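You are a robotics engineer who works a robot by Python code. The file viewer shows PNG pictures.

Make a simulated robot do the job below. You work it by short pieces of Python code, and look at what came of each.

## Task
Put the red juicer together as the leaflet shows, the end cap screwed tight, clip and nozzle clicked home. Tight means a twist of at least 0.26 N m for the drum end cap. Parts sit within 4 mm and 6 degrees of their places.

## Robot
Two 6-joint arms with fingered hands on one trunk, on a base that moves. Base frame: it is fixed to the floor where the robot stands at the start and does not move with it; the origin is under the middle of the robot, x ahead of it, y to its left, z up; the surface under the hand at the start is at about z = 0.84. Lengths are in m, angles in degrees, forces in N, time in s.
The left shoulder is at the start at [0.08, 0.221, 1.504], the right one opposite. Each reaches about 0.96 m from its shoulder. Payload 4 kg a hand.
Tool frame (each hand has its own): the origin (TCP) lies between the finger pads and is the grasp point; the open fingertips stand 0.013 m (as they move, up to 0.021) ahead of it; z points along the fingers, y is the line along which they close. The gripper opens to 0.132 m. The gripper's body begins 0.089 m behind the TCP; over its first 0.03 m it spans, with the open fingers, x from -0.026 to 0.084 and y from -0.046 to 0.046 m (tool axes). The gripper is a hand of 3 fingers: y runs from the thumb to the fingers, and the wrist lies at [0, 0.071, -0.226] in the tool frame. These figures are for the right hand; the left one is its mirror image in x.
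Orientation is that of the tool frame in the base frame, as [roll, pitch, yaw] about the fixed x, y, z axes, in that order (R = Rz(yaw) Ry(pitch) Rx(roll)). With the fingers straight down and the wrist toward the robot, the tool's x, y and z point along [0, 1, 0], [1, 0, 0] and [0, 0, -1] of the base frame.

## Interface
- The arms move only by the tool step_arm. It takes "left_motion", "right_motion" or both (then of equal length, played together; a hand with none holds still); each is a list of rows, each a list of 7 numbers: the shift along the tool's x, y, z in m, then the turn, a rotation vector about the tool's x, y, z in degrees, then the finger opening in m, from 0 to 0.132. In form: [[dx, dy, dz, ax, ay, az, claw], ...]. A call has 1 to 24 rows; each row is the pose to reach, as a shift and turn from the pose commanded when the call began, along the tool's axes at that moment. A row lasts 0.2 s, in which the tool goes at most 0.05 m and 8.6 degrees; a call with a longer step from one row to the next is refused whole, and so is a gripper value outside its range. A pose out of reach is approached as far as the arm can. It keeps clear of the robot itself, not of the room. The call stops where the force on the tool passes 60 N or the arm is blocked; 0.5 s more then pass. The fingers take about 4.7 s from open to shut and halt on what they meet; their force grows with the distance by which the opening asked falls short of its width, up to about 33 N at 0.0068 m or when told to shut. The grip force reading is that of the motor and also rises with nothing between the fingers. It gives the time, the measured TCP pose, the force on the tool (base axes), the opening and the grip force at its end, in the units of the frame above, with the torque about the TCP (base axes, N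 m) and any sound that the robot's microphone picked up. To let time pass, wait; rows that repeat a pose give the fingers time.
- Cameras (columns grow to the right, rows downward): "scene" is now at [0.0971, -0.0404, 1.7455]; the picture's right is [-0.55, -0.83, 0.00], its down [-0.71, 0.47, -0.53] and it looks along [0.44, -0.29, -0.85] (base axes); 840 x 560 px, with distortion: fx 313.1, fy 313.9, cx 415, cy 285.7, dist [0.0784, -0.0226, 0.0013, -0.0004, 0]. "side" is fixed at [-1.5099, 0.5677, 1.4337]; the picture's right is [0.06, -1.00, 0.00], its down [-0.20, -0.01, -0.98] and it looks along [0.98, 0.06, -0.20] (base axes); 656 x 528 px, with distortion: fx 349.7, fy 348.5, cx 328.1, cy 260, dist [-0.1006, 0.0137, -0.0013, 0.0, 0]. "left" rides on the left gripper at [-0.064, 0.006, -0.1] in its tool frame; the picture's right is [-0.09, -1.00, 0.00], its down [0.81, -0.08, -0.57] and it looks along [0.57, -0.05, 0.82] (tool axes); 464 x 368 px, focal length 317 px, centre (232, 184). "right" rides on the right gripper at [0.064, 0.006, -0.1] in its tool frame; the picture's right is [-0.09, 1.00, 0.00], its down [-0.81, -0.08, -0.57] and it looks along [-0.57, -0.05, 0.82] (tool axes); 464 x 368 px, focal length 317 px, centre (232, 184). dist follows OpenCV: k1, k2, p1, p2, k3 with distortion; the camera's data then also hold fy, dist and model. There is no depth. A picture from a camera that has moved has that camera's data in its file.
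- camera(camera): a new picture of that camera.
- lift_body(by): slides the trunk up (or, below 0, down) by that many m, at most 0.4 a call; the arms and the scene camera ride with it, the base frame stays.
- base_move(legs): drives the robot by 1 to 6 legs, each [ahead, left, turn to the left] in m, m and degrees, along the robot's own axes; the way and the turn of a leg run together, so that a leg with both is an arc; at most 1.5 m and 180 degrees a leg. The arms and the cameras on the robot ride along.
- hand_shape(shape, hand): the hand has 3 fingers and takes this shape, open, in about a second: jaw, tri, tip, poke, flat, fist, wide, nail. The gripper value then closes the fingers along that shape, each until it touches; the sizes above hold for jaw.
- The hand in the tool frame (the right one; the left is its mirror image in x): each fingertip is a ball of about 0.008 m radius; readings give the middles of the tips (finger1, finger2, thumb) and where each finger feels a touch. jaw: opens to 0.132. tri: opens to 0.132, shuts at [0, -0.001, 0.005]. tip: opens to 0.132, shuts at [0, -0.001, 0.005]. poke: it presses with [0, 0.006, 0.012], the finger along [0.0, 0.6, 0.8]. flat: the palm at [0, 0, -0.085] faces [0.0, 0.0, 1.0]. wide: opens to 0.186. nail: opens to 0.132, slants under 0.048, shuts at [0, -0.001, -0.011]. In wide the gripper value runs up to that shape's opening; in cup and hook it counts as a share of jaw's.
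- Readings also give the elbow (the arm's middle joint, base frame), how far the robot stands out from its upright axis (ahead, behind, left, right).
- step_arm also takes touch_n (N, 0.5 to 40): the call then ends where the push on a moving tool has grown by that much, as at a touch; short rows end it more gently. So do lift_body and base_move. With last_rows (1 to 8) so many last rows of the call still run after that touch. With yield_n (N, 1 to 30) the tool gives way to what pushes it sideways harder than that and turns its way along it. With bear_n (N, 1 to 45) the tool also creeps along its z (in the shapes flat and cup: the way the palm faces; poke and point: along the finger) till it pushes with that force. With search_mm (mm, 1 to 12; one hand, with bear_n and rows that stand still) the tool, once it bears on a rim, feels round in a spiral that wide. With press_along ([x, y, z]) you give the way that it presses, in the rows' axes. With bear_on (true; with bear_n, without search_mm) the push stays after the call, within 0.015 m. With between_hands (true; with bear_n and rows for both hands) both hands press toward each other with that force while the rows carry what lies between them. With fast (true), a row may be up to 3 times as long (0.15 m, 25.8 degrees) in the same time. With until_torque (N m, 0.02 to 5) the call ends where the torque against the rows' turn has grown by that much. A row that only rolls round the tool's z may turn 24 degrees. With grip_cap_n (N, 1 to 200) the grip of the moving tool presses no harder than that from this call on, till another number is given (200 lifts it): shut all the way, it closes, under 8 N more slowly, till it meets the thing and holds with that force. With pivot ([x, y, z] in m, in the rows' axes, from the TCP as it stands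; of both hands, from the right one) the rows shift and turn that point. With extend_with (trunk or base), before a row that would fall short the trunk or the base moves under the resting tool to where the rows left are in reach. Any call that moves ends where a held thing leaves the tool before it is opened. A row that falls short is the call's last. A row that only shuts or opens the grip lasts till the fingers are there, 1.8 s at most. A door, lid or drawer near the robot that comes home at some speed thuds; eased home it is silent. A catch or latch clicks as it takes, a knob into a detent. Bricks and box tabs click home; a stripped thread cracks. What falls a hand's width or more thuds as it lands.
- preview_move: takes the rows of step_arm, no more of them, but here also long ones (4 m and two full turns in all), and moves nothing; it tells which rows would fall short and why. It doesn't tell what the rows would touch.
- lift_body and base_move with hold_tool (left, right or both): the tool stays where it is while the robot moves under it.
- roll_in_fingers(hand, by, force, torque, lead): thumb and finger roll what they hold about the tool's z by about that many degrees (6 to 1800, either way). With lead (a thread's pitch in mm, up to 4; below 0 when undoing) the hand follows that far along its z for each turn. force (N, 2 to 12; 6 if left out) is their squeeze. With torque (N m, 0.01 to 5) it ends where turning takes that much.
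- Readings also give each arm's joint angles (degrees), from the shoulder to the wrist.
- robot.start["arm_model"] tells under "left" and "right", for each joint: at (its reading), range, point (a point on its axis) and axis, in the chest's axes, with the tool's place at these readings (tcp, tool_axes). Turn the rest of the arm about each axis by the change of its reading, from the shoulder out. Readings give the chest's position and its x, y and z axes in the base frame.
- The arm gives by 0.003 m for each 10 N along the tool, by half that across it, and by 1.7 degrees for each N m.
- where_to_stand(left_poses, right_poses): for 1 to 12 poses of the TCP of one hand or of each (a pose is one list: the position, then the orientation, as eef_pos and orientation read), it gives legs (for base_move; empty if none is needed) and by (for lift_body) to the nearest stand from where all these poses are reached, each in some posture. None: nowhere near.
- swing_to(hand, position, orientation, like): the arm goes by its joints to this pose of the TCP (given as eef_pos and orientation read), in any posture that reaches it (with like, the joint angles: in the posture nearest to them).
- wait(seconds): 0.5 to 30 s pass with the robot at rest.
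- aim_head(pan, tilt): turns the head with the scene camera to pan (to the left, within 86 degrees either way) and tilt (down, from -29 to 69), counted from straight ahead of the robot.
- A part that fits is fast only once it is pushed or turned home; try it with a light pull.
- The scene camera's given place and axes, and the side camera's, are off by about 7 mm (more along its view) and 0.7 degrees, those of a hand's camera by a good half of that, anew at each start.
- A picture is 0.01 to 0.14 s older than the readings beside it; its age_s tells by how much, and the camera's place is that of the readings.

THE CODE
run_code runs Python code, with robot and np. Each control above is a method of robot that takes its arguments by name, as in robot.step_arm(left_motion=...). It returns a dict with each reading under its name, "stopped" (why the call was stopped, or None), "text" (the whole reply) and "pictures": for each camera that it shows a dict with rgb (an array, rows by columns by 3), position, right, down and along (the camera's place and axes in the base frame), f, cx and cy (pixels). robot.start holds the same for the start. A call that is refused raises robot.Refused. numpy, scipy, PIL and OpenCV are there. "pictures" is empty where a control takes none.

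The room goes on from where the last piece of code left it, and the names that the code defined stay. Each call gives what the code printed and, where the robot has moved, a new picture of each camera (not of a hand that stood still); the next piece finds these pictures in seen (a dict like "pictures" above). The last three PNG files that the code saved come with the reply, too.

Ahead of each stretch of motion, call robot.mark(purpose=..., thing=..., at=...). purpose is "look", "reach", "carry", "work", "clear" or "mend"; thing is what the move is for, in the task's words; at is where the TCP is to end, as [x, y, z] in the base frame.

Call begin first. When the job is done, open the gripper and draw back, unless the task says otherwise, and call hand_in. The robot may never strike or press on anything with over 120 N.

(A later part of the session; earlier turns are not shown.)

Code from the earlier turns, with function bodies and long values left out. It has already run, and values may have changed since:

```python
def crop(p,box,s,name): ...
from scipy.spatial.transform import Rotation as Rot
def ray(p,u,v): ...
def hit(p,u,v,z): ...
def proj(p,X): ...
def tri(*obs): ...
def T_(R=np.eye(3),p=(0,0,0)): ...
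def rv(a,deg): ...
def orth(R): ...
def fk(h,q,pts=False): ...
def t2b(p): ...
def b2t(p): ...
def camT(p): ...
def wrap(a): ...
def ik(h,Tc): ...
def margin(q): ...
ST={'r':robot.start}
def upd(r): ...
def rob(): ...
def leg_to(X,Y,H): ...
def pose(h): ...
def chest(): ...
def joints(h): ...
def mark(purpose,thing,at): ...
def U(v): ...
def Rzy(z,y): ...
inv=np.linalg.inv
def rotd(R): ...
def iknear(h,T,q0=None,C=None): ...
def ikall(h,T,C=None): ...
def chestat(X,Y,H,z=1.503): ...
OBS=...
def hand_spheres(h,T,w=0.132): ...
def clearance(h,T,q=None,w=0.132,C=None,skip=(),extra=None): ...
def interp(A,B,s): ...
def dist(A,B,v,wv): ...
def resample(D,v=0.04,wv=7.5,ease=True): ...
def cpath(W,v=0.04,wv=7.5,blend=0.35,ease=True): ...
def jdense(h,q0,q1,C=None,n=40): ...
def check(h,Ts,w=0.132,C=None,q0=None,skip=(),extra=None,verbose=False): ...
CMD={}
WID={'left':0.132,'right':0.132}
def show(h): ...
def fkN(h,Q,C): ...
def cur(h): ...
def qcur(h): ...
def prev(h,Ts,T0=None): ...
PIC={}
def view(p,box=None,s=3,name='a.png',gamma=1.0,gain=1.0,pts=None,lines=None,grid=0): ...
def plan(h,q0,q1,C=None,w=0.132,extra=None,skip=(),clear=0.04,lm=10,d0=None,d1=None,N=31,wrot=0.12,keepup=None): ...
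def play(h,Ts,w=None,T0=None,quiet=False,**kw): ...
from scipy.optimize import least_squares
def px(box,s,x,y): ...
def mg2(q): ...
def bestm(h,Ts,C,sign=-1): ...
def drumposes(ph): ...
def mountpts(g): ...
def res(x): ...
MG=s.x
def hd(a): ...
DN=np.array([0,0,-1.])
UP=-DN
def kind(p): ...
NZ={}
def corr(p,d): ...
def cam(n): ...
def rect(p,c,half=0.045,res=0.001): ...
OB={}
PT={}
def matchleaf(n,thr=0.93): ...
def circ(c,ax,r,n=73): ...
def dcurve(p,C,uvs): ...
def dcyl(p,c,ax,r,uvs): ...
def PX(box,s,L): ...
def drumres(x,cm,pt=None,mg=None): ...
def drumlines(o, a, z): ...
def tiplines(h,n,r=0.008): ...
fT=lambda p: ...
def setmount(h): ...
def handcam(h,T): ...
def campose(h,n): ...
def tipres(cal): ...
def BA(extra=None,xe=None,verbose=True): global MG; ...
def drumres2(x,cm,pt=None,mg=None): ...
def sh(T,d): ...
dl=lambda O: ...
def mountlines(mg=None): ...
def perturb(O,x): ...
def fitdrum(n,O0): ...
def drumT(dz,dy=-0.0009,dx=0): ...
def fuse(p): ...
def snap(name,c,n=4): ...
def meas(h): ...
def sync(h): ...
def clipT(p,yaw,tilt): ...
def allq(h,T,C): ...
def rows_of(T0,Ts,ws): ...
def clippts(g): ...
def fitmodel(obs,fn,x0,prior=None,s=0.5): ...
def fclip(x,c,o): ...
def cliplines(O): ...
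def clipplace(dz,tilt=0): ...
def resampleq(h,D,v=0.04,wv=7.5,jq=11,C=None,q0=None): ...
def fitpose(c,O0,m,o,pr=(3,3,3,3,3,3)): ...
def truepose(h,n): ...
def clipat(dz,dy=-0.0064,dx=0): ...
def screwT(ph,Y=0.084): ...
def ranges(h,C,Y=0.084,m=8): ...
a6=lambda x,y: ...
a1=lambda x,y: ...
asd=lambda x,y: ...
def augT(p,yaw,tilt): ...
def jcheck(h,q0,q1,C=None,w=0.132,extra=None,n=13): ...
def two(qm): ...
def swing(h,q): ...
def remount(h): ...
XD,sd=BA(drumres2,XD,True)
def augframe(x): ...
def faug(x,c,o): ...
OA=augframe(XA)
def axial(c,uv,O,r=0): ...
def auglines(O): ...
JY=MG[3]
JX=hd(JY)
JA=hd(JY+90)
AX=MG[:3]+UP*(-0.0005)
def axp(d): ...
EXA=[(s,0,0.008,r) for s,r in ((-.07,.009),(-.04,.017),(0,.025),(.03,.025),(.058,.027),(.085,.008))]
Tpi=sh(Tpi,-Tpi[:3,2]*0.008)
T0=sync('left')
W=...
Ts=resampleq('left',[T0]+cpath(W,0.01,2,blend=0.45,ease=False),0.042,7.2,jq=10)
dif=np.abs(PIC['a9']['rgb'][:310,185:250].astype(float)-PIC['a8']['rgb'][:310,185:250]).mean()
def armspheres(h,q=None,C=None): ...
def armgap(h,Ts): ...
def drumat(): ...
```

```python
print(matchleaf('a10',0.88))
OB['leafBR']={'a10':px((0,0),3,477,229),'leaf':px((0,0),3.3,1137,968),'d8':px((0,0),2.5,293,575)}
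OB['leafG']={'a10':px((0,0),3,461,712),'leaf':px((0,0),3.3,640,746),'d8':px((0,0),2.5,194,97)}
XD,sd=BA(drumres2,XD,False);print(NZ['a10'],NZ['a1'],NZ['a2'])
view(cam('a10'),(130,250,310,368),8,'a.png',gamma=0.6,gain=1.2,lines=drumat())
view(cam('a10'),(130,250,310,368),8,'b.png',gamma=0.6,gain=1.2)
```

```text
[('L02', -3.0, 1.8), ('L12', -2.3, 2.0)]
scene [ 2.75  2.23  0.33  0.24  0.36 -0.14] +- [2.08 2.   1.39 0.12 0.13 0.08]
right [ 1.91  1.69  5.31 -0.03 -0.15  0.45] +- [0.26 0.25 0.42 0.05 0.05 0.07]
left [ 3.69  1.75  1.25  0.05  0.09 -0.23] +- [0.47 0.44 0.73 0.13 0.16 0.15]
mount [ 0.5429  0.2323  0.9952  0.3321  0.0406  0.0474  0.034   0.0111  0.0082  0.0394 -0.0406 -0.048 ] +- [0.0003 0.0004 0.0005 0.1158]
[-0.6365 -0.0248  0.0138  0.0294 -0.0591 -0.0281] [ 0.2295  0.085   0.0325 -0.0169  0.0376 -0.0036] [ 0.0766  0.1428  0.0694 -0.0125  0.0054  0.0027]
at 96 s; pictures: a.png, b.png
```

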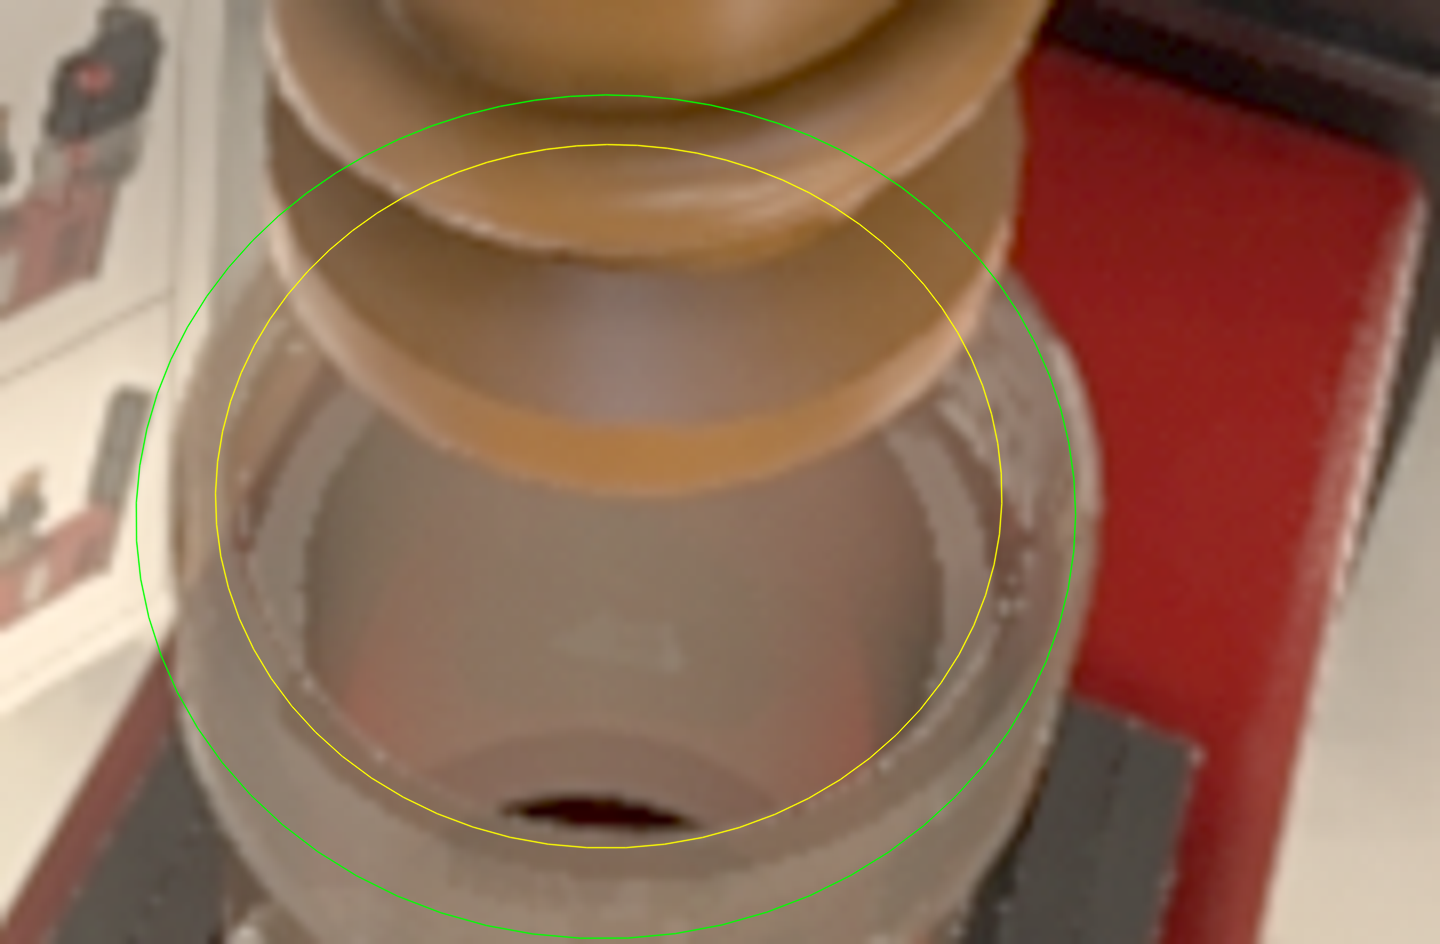

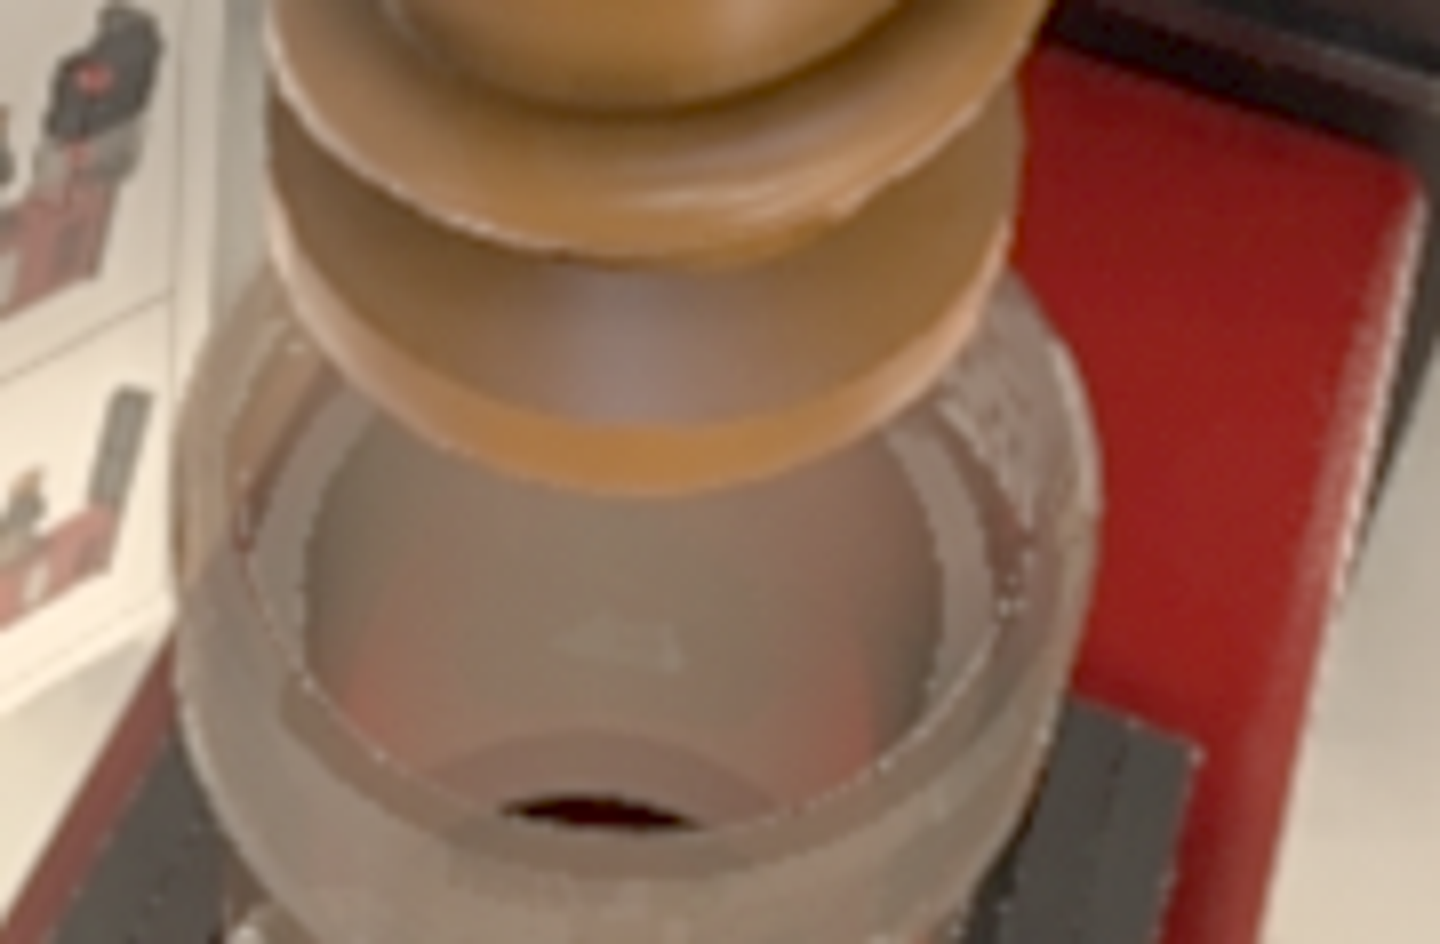

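```python
c=cam('a10');b8=(130,250)
print(proj(c,MG[:3]+rv(UP,MG[3])@np.array(mountpts(MG[4:])['nbo']))[0]-px(b8,8,1200,748))
def fm(x):
    o=axp(0.0985)+(JX*x[0]+UP*x[1]+JA*x[4])*1e-3
    return np.r_[dcurve(c,circ(o,JA,.0277),PX(b8,8,[(310,686),(381,756),(620,829),(783,815),(885,766),(965,683),(1005,605)])),dcurve(c,circ(o,JA,.0327),PX(b8,8,[(170,500),(1102,490),(200,355),(1055,330)])),dcurve(c,circ(o+JA*x[2]*1e-3,JA,x[3]*1e-3),PX(b8,8,[(303,600),(325,480),(368,415),(944,600),(925,500),(888,435)])),x[4]*0.5]
s=least_squares(fm,[0,0,14,24,0]);print(s.x,s.fun.round(1));MOUTH=axp(0.0985)+(JX*s.x[0]+UP*s.x[1]+JA*s.x[4])*1e-3
def fitaug(c,O0,o,pr=(2,3,1.5,1e-3,2,3)):
    def f(x):
        O=perturb(O0@T_(p=[.08,0,0]),x)@T_(p=[-.08,0,0]);p0=O[:3,3];a=O[:3,0];R=[x/np.array(pr)]
        if 'core' in o: R.append(dcyl(c,p0+a*.1,a,.0172,o['core'])/.5)
        if 'pin' in o: R.append(dcyl(c,p0+a*.01,a,.0069,o['pin'])/.5)
        if 'disc' in o: R.append(dcurve(c,circ(p0+a*.1454,a,.023),o['disc'])/.5)
        if 'neck' in o: R.append(dcurve(c,circ(p0+a*.018,a,.007),o['neck'])/.5)
        return np.concatenate(R)
    s=least_squares(f,np.zeros(6));print(s.x.round(2),(s.fun[6:]*.5).round(1));return perturb(O0@T_(p=[.08,0,0]),s.x)@T_(p=[-.08,0,0])
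def azim(c,O,uv,rho=0.0125):
    o,d=ray(c,*uv);Oi=inv(O);o=(Oi@np.r_[o,1])[:3];d=Oi[:3,:3]@d;t=min(np.roots([d[1:]@d[1:],2*o[1:]@d[1:],o[1:]@o[1:]-rho**2]).real);p=o+d*t
    w=O[:3,:3]@np.r_[0,p[1:]];left=U(np.cross(UP,O[:3,0]));return round(p[0]*1e3,1),round(np.degrees(np.arctan2(w@left,w[2])),1)
print('a2',azim(cam('a2'),OA,px((0,0),3,707,256)))
O3=fitaug(cam('a3'),OA,dict(pin=PX((100,60),3.2,[(345,160),(338,260),(476,165),(463,280)]),core=PX((100,60),3.2,[(241,610),(245,740),(492,590),(466,725)])));print('a3',azim(cam('a3'),O3,px((100,60),3.2,428,378)))
GA=inv(campose('left','a8'))@OA
O10=fitaug(c,truepose('left','a10')@GA,dict(core=PX((0,0),3,[(529,400),(530,590),(532,730),(819,390),(783,560),(756,700)]),disc=PX(b8,8,[(285,275),(360,395),(480,470),(640,497),(800,467),(920,385),(995,280)])))
print('a10',azim(c,O10,px((0,0),3,772,40)))
GA=inv(truepose('left','a10'))@O10;print(GA);print('disc',O10[:3,3]+O10[:3,0]*.1454,'axis',O10[:3,0],'mouth',MOUTH)
```

```text
[-1.2094 -0.2465]
[-1.6009 -0.8316 15.9114 23.9077 -0.7506] [-0.1 -0.1  1.2 -0.3 -0.8 -0.4  0.   0.4 -0.6  0.3 -0.1  0.  -0.7 -0.6  0.4  0.4  0.5 -0.4]
a2 (np.float64(24.3), np.float64(37.9))
[ 0.12 -0.6   1.48  0.    0.71 -0.44] [ 0.7 -0.3 -0.2  0.2 -0.2  0.1 -0.4  0.6]
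a3 (np.float64(22.4), np.float64(39.3))
[ 1.25 -1.17  0.78  0.    0.54 -1.74] [ 0.4 -0.2 -1.2  0.4 -0.3 -0.1 -0.3 -0.6 -0.5  0.2  0.4  0.8 -0.7]
a10 (np.float64(25.7), np.float64(44.3))
[[ 0.9999  0.0104  0.0042 -0.0775]
 [ 0.009  -0.9664  0.2568 -0.0002]
 [ 0.0067 -0.2568 -0.9664  0.0067]
 [ 0.      0.      0.      1.    ]]
disc [0.5434 0.1026 0.9953] axis [ 0.0085  1.     -0.0043] mouth [0.5422 0.1331 0.9938]
at 96 s; pictures: none, as the robot has not moved
```

```python
AXD=U(JA+UP*0.004)
def align(O,a):
    v=np.cross(O[:3,0],a);R=Rot.from_rotvec(v).as_matrix();return R@O[:3,:3]
RA=align(O10,AXD)
def augat(depth): return T_(RA,MOUTH+AXD*(depth-0.1454))@inv(GA)
CMD['left']=truepose('left','a10')
Ts=[augat(d) for d in (-0.024,-0.014,-0.004,0.006,0.012,0.016,0.02,0.028,0.036,0.042,0.046)];check('left',Ts,w=0.042,skip=('drum',))
mark('carry','auger',Ts[-1][:3,3])
r=play('left',Ts,touch_n=5);snap('a11','left',4)
O=campose('left','a11')@GA;print(O[:3,3]+O[:3,0]*.1454-MOUTH)
view(cam('a11'),(100,100,380,368),4,'a.png',gamma=0.7,lines=[circ(MOUTH,JA,.0277)])
```

```text
rows 11 margin (3.4, 10) clear (0.0205, 'chute', 12, 10) max joint step 2.0 end [ -52.    8.   92.   18. -112.   60.]
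left t 100.2 stopped: None | p [0.5392 0.1092 0.9995] z [ 0.327  0.017 -0.945] y [0.945 0.016 0.327] | F [-1.  -0.7 -1.1] M [0.01 0.01 0.  ] w 0.041 g 32.6 q [ -53.     8.    92.4   18.1 -111.8   60.8]
   > left_touch: [[-0.0108, 0.0237, 0.0056], [0.0123, 0.0237, 0.0067], [-0.0004, -0.0226, 0.0038]]
   > left joints allow a turn about the tool's z of: [0.0, -110.0]
   err [-0.3 -1.8 -0.8] [0.17 0.17 0.19]
[-0.0013  0.0445 -0.0014]
at 100 s; pictures: scene, left, side, a.png
```

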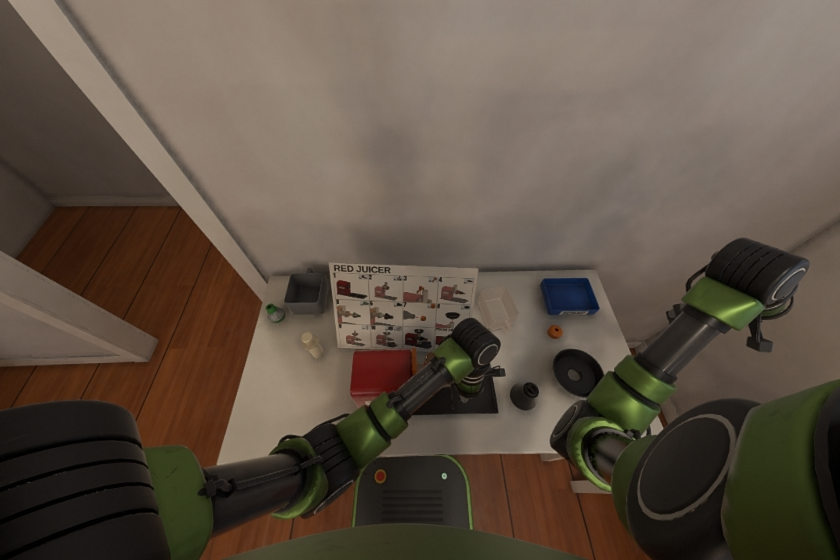

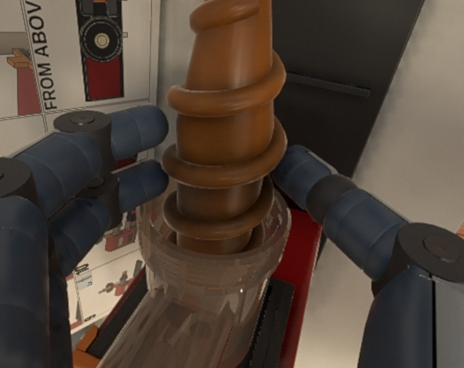

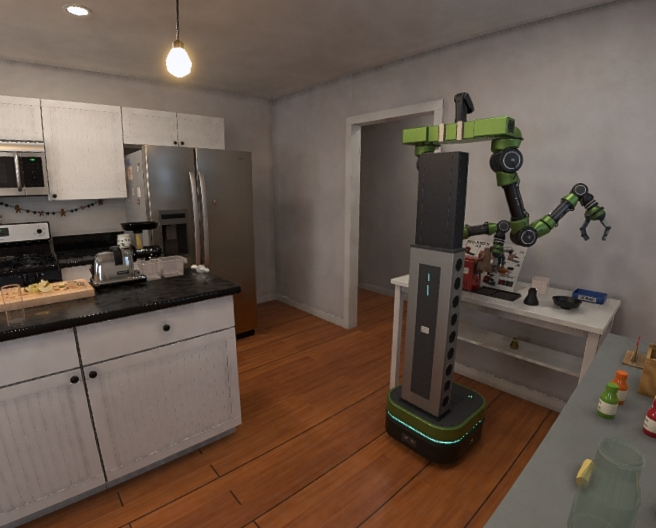

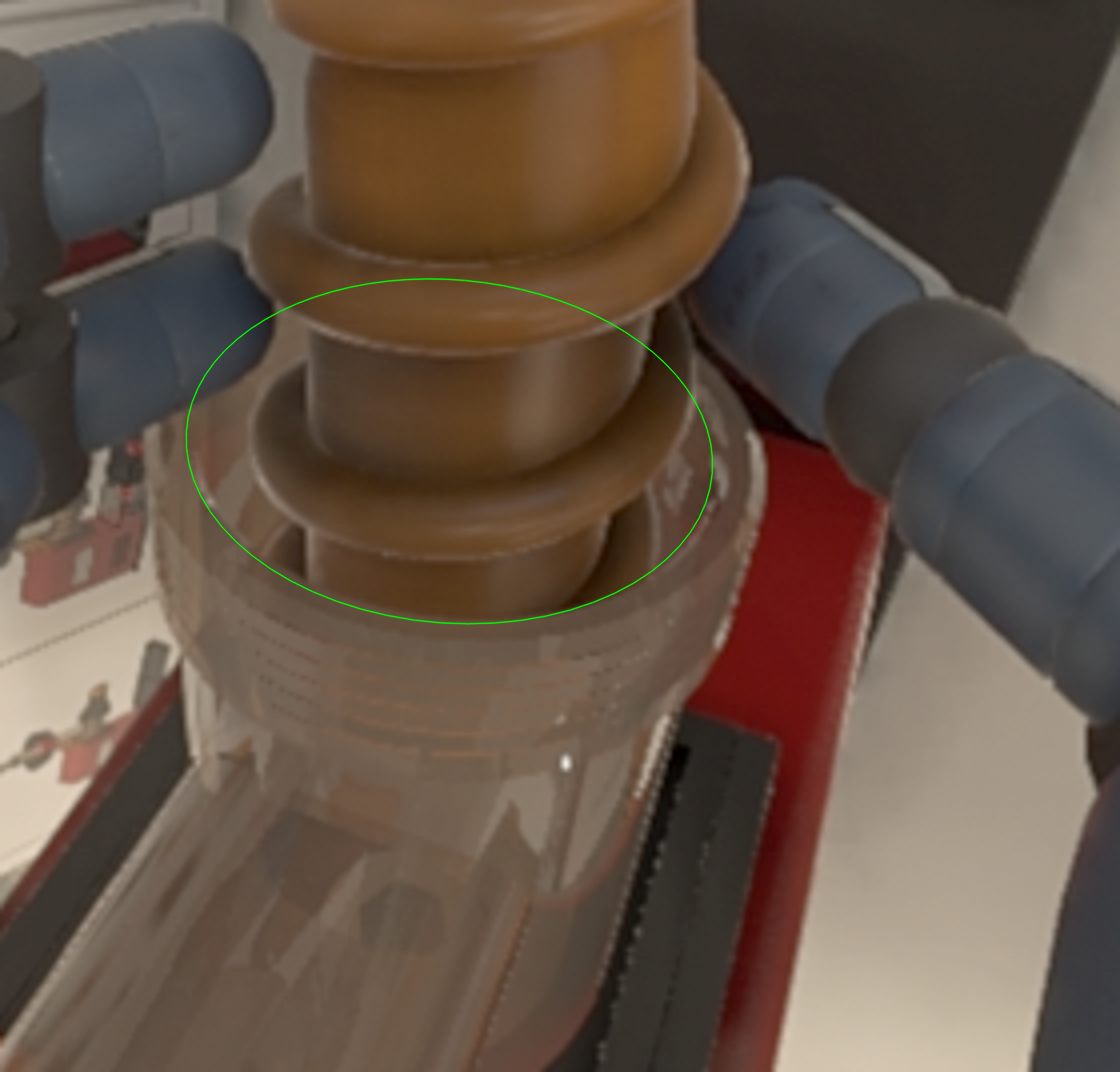

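```python
T0=cur('left');O11=campose('left','a11')@GA
Tb=augT(O11[:3,3]+O11[:3,0]*0.024+DN*0.005,JY+90,28);Tb=sh(Tb,-Tb[:3,2]*0.006)
mark('reach','auger',Tb[:3,3])
Ts=[sh(T0,DN*0.001)]*2+cpath([sh(T0,DN*0.001),Tb],v=0.014,wv=3)
r=play('left',Ts,w=[0.025,0.056]+list(np.linspace(0.058,0.048,len(Ts)-2)))
snap('a12','left',4)
view(cam('a12'),(100,60,380,368),4,'a.png',gamma=0.7,lines=[circ(MOUTH,JA,.0277)]+auglines(O11)[:3])
```

```text
left t 103.0 stopped: None | p [0.5403 0.0544 0.9932] z [ 0.465  0.006 -0.885] y [0.885 0.012 0.465] | F [-0.4 -0.6 -0.1] M [-0.   -0.01  0.01] w 0.0481 g 0.0 q [ -60.2   12.1   85.3   11.1 -102.9   64.5]
   > left joints allow a turn about the tool's z of: [30.0, -100.0]
   err [ 1.1 -1.7  1.4] [-0.   0.3  0.4]
at 103 s; pictures: scene, left, side, a.png
```

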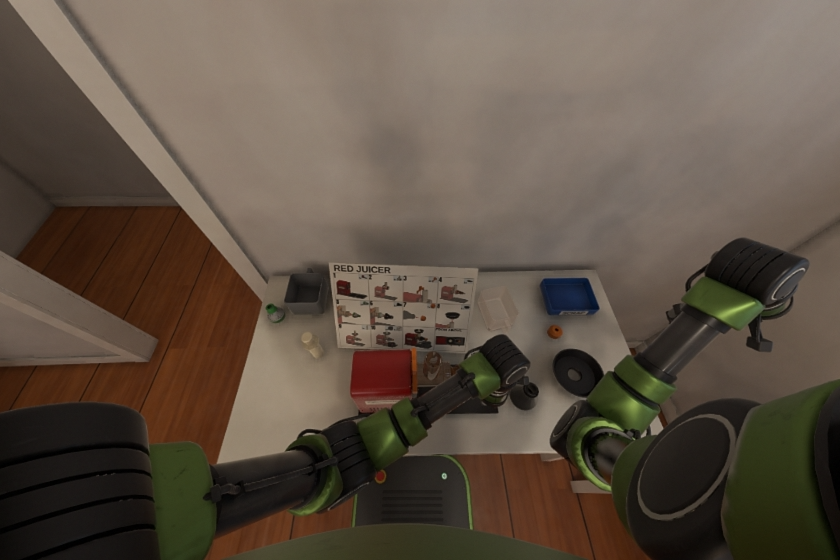

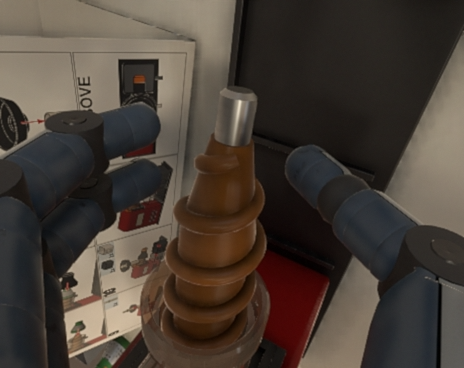

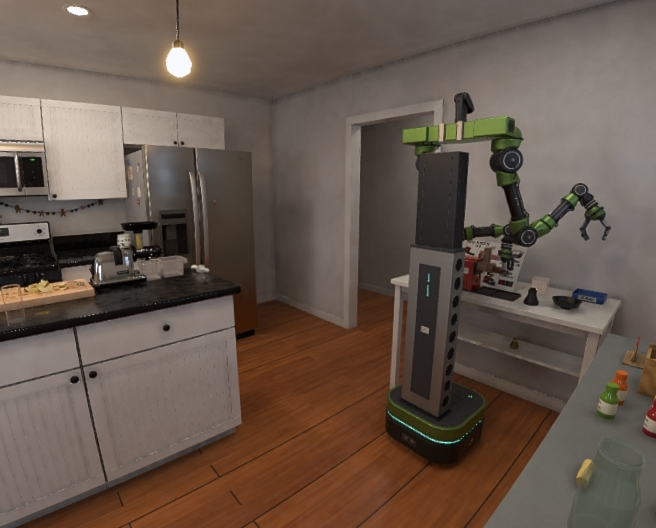

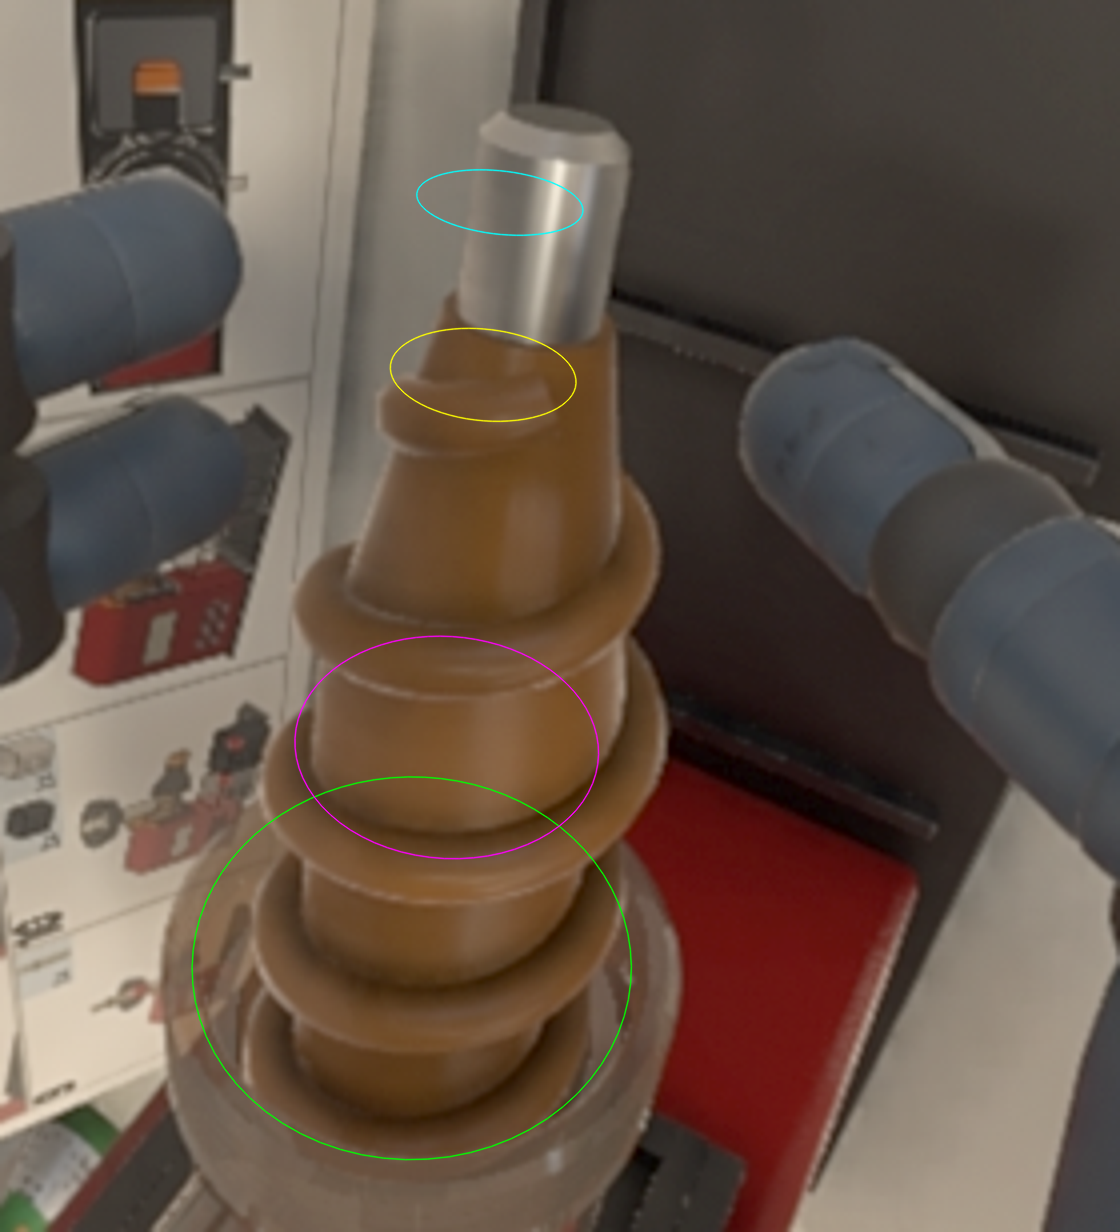

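```python
b4=(100,60)
Og=O11@T_(p=[.13,0,0])@T_(rv([0,1,0],-4))@T_(p=[-.13,0,0])
O12=fitaug(cam('a12'),Og,dict(pin=PX(b4,4,[(479,140),(457,290),(630,165),(606,310)]),neck=PX(b4,4,[(530,343),(480,330),(590,335)]),core=PX(b4,4,[(316,690),(303,880),(296,1040),(626,680),(586,880),(541,1040)])),pr=(1,2,1,1e-3,1,2))
print(O12[:3,3],O12[:3,0],O12[:3,3]+O12[:3,0]*.1454-MOUTH,azim(cam('a12'),O12,px(b4,4,552,425)))
print(inv(campose('left','a12'))@O12@np.array([.024,0,0,1]))
```

```text
[ 1.43  0.17 -0.01  0.    0.25 -0.74] [ 0.5  0.4 -0.8 -0.9  0.7 -0.9 -0.2  0.7 -0.6  0.2  3.5  0.3 -4. ]
[0.5416 0.034  0.9826] [-0.0015  0.9973  0.0736] [-0.0007  0.0459 -0.0005] (np.float64(18.4), np.float64(39.6))
[ 0.003  -0.0025  0.0081  1.    ]
at 103 s; pictures: none, as the robot has not moved
```

```python
def hand_on(p,a,tilt=28,s=0.024,dz=0.0058):
    left=U(np.cross(UP,a));up=np.cross(a,left);c_,s_=np.cos(np.radians(tilt)),np.sin(np.radians(tilt))
    R=Rzy(-up*c_-left*s_,-left*c_+up*s_);return T_(R,p+a*s-R[:,2]*dz)
CMD['left']=campose('left','a12')
Tg=hand_on(O12[:3,3],O12[:3,0])
mark('reach','auger',Tg[:3,3])
r=play('left',[Tg,Tg],w=[0.042,0.008],grip_cap_n=15)
def augat2(depth): return hand_on(MOUTH+AXD*(depth-0.1454)+UP*0.0,AXD)
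Ts=[interp(Tg,augat2(0.047),0.5)]+[augat2(d) for d in (0.048,0.056,0.064,0.071,0.076,0.08,0.085,0.09,0.094,0.097,0.1,0.103)]
check('left',Ts,w=0.025,skip=('drum',))
mark('carry','auger',Ts[-2][:3,3])
r=play('left',Ts,touch_n=7);snap('a13','left',4)
T=campose('left','a13');print('depth',(T[:3,3]+T[:3,2]*.0058-MOUTH)+AXD*.1214)
view(cam('a13'),(100,60,380,368),4,'a.png',gamma=0.7,lines=[circ(MOUTH,JA,.0277)])
```

```text
left t 104.7 stopped: None | p [0.5398 0.0578 0.9895] z [ 0.476  0.067 -0.877] y [ 0.88  -0.036  0.474] | F [ 0.8 -0.  -1.1] M [ 0.02 -0.02 -0.01] w 0.0242 g 14.7 q [ -61.5   13.9   82.     8.5 -105.    64.9]
   > left_touch: [[-0.0076, 0.0105, 0.0043], [0.013, 0.0174, 0.0045], [0.0016, -0.0121, 0.0023]]
   > left joints allow a turn about the tool's z of: [20.0, -100.0]
   err [0.9 0.3 0. ] [ 0.18 -0.4  -0.12]
rows 13 margin (8.4, 12) clear (0.02, 'chute', 12, 12) max joint step 2.5 end [ -56.    4.   96.   11. -107.   60.]
left t 108.0 stopped: None | p [0.5395 0.1138 0.9976] z [ 0.473  0.009 -0.881] y [ 0.881 -0.003  0.473] | F [ 0.3 -2.4  0.7] M [-0.   -0.01 -0.1 ] w 0.0242 g 14.9 q [ -56.7    4.2   96.    10.2 -106.5   60.8]
   > left_touch: [[-0.008, 0.0105, 0.0039], [0.0131, 0.018, 0.005], [0.0022, -0.0119, 0.0026]]
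   > left joints allow a turn about the tool's z of: [20.0, -100.0]
   err [-0.  -0.9 -1.3] [ 0.27 -0.2  -0.3 ]
depth [-0.001   0.102  -0.0017]
at 108 s; pictures: scene, left, side, a.png
```

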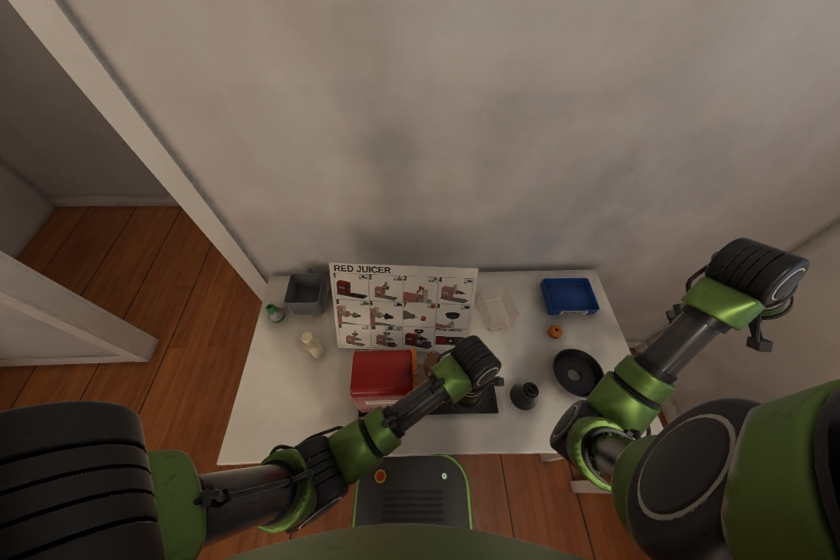

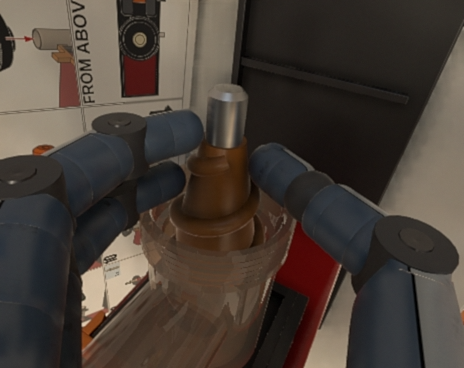

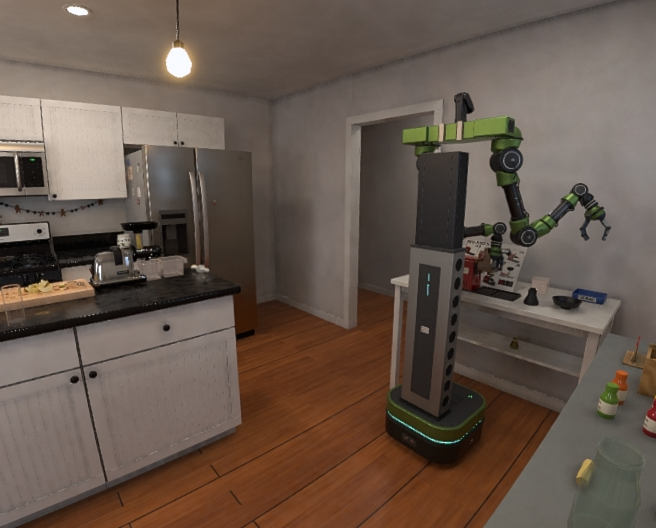

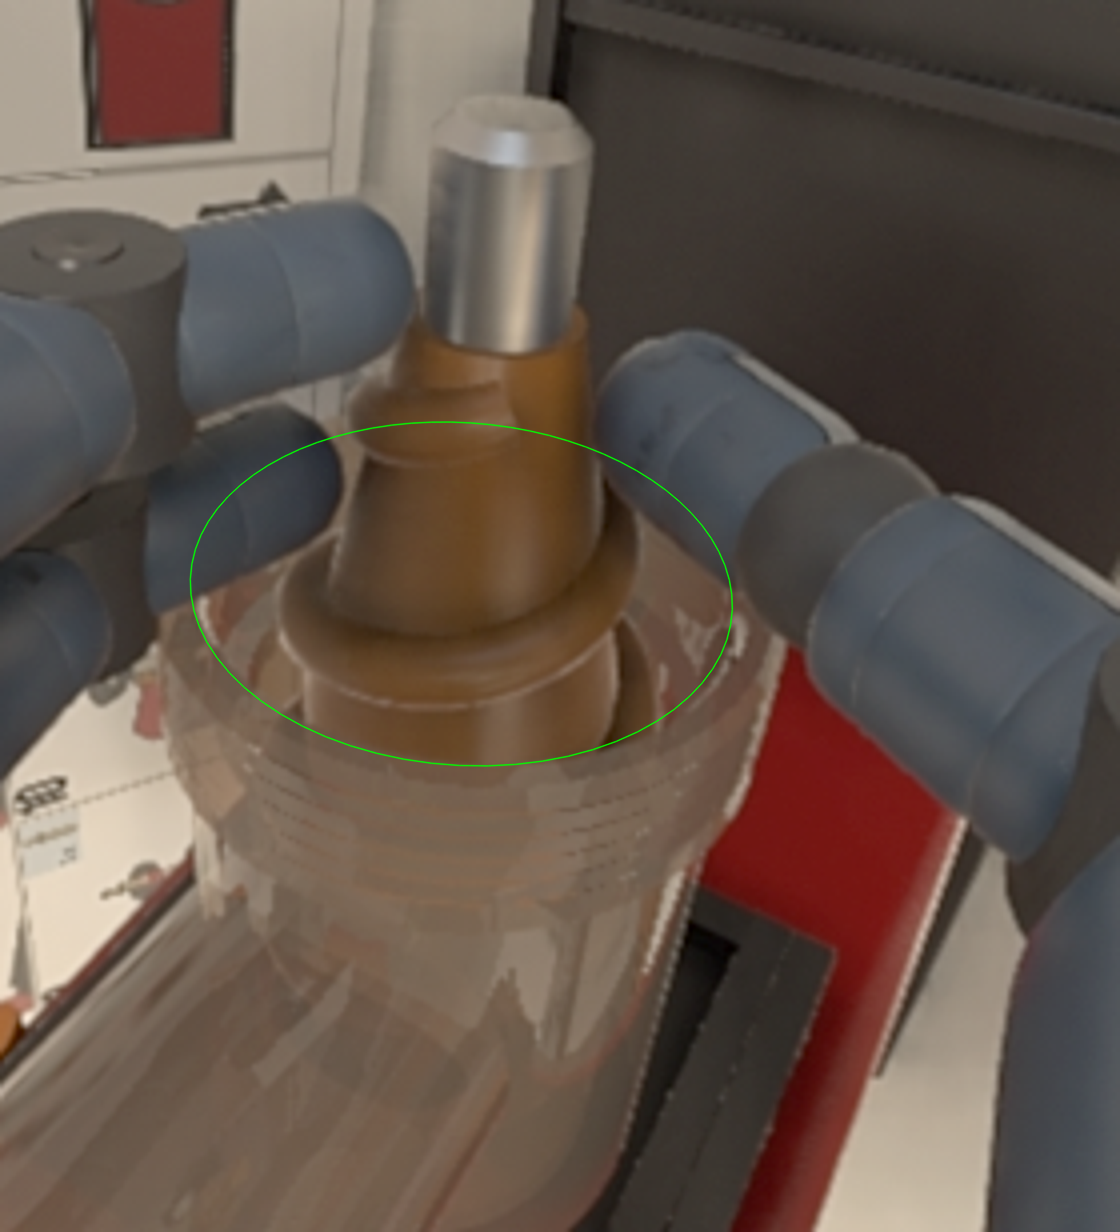

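```python
c=cam('a13');Og=T_(RA,MOUTH+AXD*(0.098-0.1454))
O13=fitaug(c,Og,dict(pin=PX(b4,4,[(430,145),(428,300),(592,145),(577,305)]),neck=PX(b4,4,[(512,354),(455,342),(565,335)]),core=PX(b4,4,[(305,700),(616,660)])),pr=(5,1,.7,1e-3,.7,1))
print(O13[:3,3],O13[:3,0],O13[:3,3]+O13[:3,0]*.1454-MOUTH,azim(c,O13,px(b4,4,518,432)))
print('pin end rel. motor face',(O13[:3,3]-MG[:3])@JA)
print(proj(c,MG[:3]+rv(UP,MG[3])@np.array(mountpts(MG[4:])['nbo']))[0]-px(b4,4,838,950),matchleaf('a13',0.9),matchleaf('a12',0.9),matchleaf('a11',0.9))
```

```text
[ 1.36 -0.23 -1.05 -0.   -0.78 -0.47] [-0.1 -0.9  0.5 -1.4 -0.9  0.8 -0.4  0.1  0.5]
[0.5422 0.087  0.9915] [0.0003 0.9998 0.0182] [0.0001 0.0994 0.0003] (np.float64(22.8), np.float64(40.0))
pin end rel. motor face -0.14526930221458192
[-1.7617  0.4359] [] [('L12', 0.8, 1.2)] []
at 108 s; pictures: none, as the robot has not moved
```

```python
print(PT['scrtop'])
OS=T_(np.stack([DN,hd(0),np.cross(DN,hd(0))],1),PT['scrtop'])
print([axial(cam('a1'),uv,OS) for uv in PX((0,0),3,[(499,572),(549,617),(528,532),(586,587),(571,456),(669,545),(598,437),(686,518)])])
cs=cam('s_d');print('grey rim',[hit(cs,*uv,0.93) for uv in [(274.5,287),(312,288),(316,259),(281,258)]])
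OBS['augtip']=([.525,.085,.975],[.56,.135,1.012])
Tm=meas('left');T1=sh(Tm,-JA*0.008-Tm[:3,2]*0.03)
Tps=T_(Rzy(DN,hd(182)),PT['scrtop']+UP*0.06);qs=ikall('left',Tps);print(qs)
D=plan('left',iknear('left',T1),qs[0],w=0.055,clear=0.045,lm=9,d0=[-0.6,-0.1,0.8])
Ts=resampleq('left',[Tm]+D,0.045,8,jq=10);check('left',Ts[1:],w=0.055,verbose=True);prev('left',Ts);print(min(armgap('left',Ts)))
```

```text
[0.8037 0.6892 0.9071]
[(np.float64(-0.1), np.float64(11.4)), (np.float64(1.4), np.float64(13.3)), (np.float64(19.2), np.float64(15.0)), (np.float64(20.5), np.float64(15.1)), (np.float64(54.5), np.float64(25.6)), (np.float64(58.6), np.float64(26.7)), (np.float64(69.6), np.float64(24.2)), (np.float64(73.3), np.float64(24.0))]
grey rim [array([0.8062, 0.6331, 0.93  ]), array([0.8001, 0.5243, 0.93  ]), array([0.9073, 0.5273, 0.93  ]), array([0.9131, 0.6352, 0.93  ])]
[array([ 27.8976,  21.1444,  66.5893,  19.9821, -51.84  , 148.2939]), array([  27.8976,   21.1444,   66.5893, -160.0179,   51.84  ,  -31.7061])]
0 [0.5189 0.0951 1.0382] [ -60.    3.  104.   10. -106.   67.] (0.0229, 'drum', 0)
1 [0.5179 0.0858 1.0623] [ -62.    1.  109.    9. -102.   72.] (0.0347, 'augtip', 2)
2 [0.5317 0.0858 1.0874] [ -60.    1.  112.    9. -100.   77.] (0.0371, 'chute', 3)
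3 [0.5556 0.0956 1.1076] [ -57.    3.  114.   10. -101.   81.] (0.033, 'chute', 0)
4 [0.5823 0.113  1.1228] [ -52.    4.  115.   12. -102.   85.] (0.039, 'chute', 0)
5 [0.608  0.1364 1.1338] [ -47.    5.  116.   14. -103.   89.] (0.0431, 'chute', 2)
6 [0.6303 0.1643 1.141 ] [ -42.    6.  116.   15. -104.   93.] (0.0424, 'chute', 5)
7 [0.6479 0.1947 1.1446] [ -37.    6.  117.   17. -105.   96.] (0.0533, 'chute', 5)
8 [0.6607 0.2256 1.1457] [ -32.    6.  119.   19. -104.  100.] (0.0701, 'chute', 5)
9 [0.6697 0.2553 1.1458] [ -27.    5.  120.   21. -103.  103.] (0.0651, 'leaf3', 1)
10 [0.6771 0.2834 1.1465] [ -22.    4.  121.   23. -101.  107.] (0.0617, 'leaf3', 1)
11 [0.685  0.3107 1.149 ] [-17.   3. 122.  24. -99. 110.] (0.0592, 'leaf3', 1)
12 [0.6944 0.3384 1.1531] [-12.   3. 123.  26. -97. 113.] (0.0521, 'leaf3', 2)
13 [0.7055 0.3678 1.158 ] [ -7.   3. 123.  27. -96. 117.] (0.0451, 'leaf3', 2)
14 [0.7176 0.3993 1.1625] [ -2.   4. 123.  28. -95. 120.] (0.0419, 'leaf3', 2)
15 [0.7297 0.4329 1.1648] [  3.   5. 121.  29. -93. 123.] (0.0419, 'leaf3', 2)
16 [0.7409 0.4674 1.1625] [  7.   7. 119.  29. -91. 126.] (0.0407, 'leaf3', 2)
17 [0.7509 0.5011 1.1534] [ 12.   8. 116.  29. -88. 129.] (0.0327, 'leaf3', 2)
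18 [0.7599 0.5327 1.1353] [ 15.   8. 112.  28. -84. 131.] (0.0386, 'leaf3', 2)
19 [0.7684 0.5616 1.1074] [ 18.   9. 106.  27. -79. 134.] (0.06, 'leaf3', 5)
20 [0.7768 0.5882 1.0731] [ 21.  10.  99.  26. -72. 137.] (0.0876, 'leaf3', 5)
21 [0.7855 0.6143 1.0383] [ 23.  12.  91.  24. -66. 140.] (0.0854, 'pusher', 0)
22 [0.7948 0.6429 1.006 ] [ 25.  15.  81.  22. -60. 143.] (0.0543, 'grey', 2)
23 [0.8028 0.6732 0.979 ] [ 27.  19.  72.  21. -54. 146.] (0.0267, 'grey', 2)
24 [0.8055 0.6883 0.9674] [ 28.  21.  67.  20. -51. 148.] (0.0217, 'grey', 2)
rows 25 margin (9.2, 0) clear (0.0217, 'grey', 2, 24) max joint step 9.8 end [ 28.  21.  67.  20. -51. 148.]
every row is in reach
0.086
at 108 s; pictures: scene, side
```

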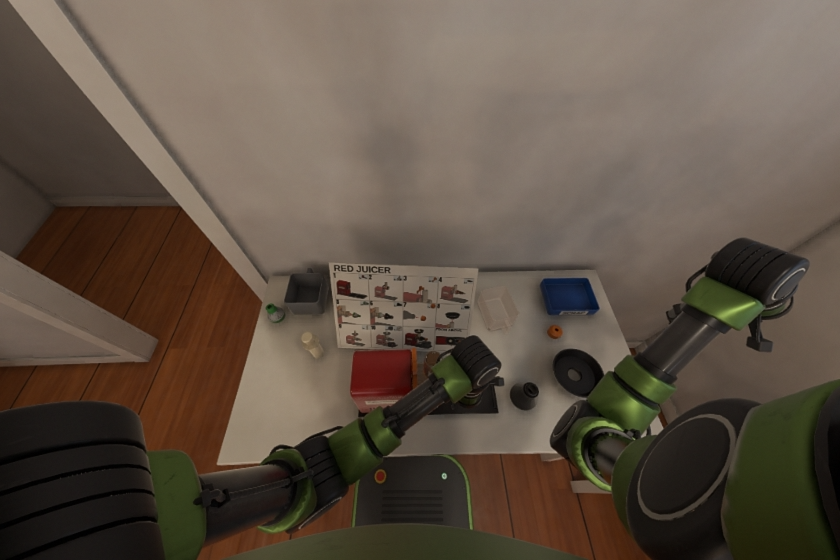

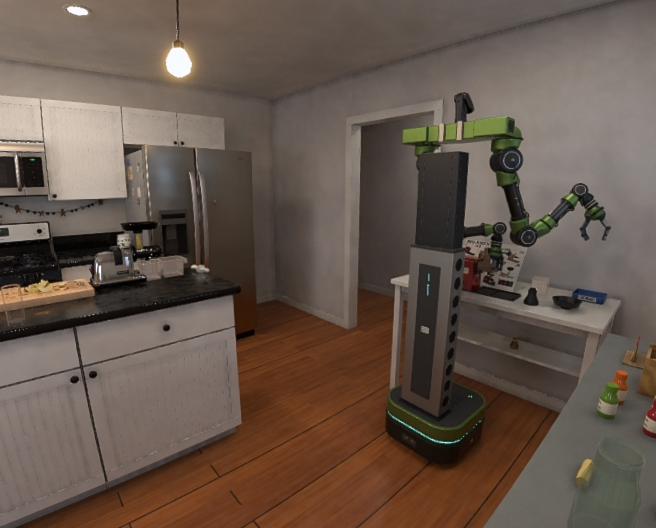

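```python
OBS['grey']=([.795,.515,.84],[.94,.645,.935]);OBS['pusher']=([0.64,0.512,.84],[0.69,0.562,.97])
mark('clear','auger',Ts[2][:3,3])
Tb=sh(Tm,-JA*0.001)
r=play('left',[Tm,Tb,sh(Tb,-JA*0.004-Tm[:3,2]*0.015)]+Ts[:3],w=[0.034,0.04,0.044,0.047,0.05,0.05],grip_cap_n=200,quiet=True)
if not r['bad']:
    snap('a14','left',4)
    mark('reach','juicing screen',PT['scrtop'])
    r=play('left',Ts[3:]);snap('g1','left',5);snap('s_f','scene',4)
    view(cam('g1'),(150,20,320,170),7,'a.png',gamma=0.8);view(cam('s_f'),(390,335,490,415),10,'b.png',gamma=0.7);view(cam('a14'),None,2,'c.png',gamma=0.7,lines=auglines(O13)[:2])
```

```text
left t 115.6 stopped: None | p [0.8105 0.6886 0.9691] z [ 0.007  0.    -1.   ] y [-0.999 -0.033 -0.007] | F [-0.8 -0.2 -0.5] M [ 0.01 -0.02  0.02] w 0.0503 g 0.1 q [ 27.6  20.8  67.8  19.7 -52.2 148.7]
   > left joints allow a turn about the tool's z of: [90.0, -10.0]
   err [5.  0.2 1.7] [ 0.02  0.01 -0.08]
at 116 s; pictures: scene, left, side, a.png, b.png, c.png
```

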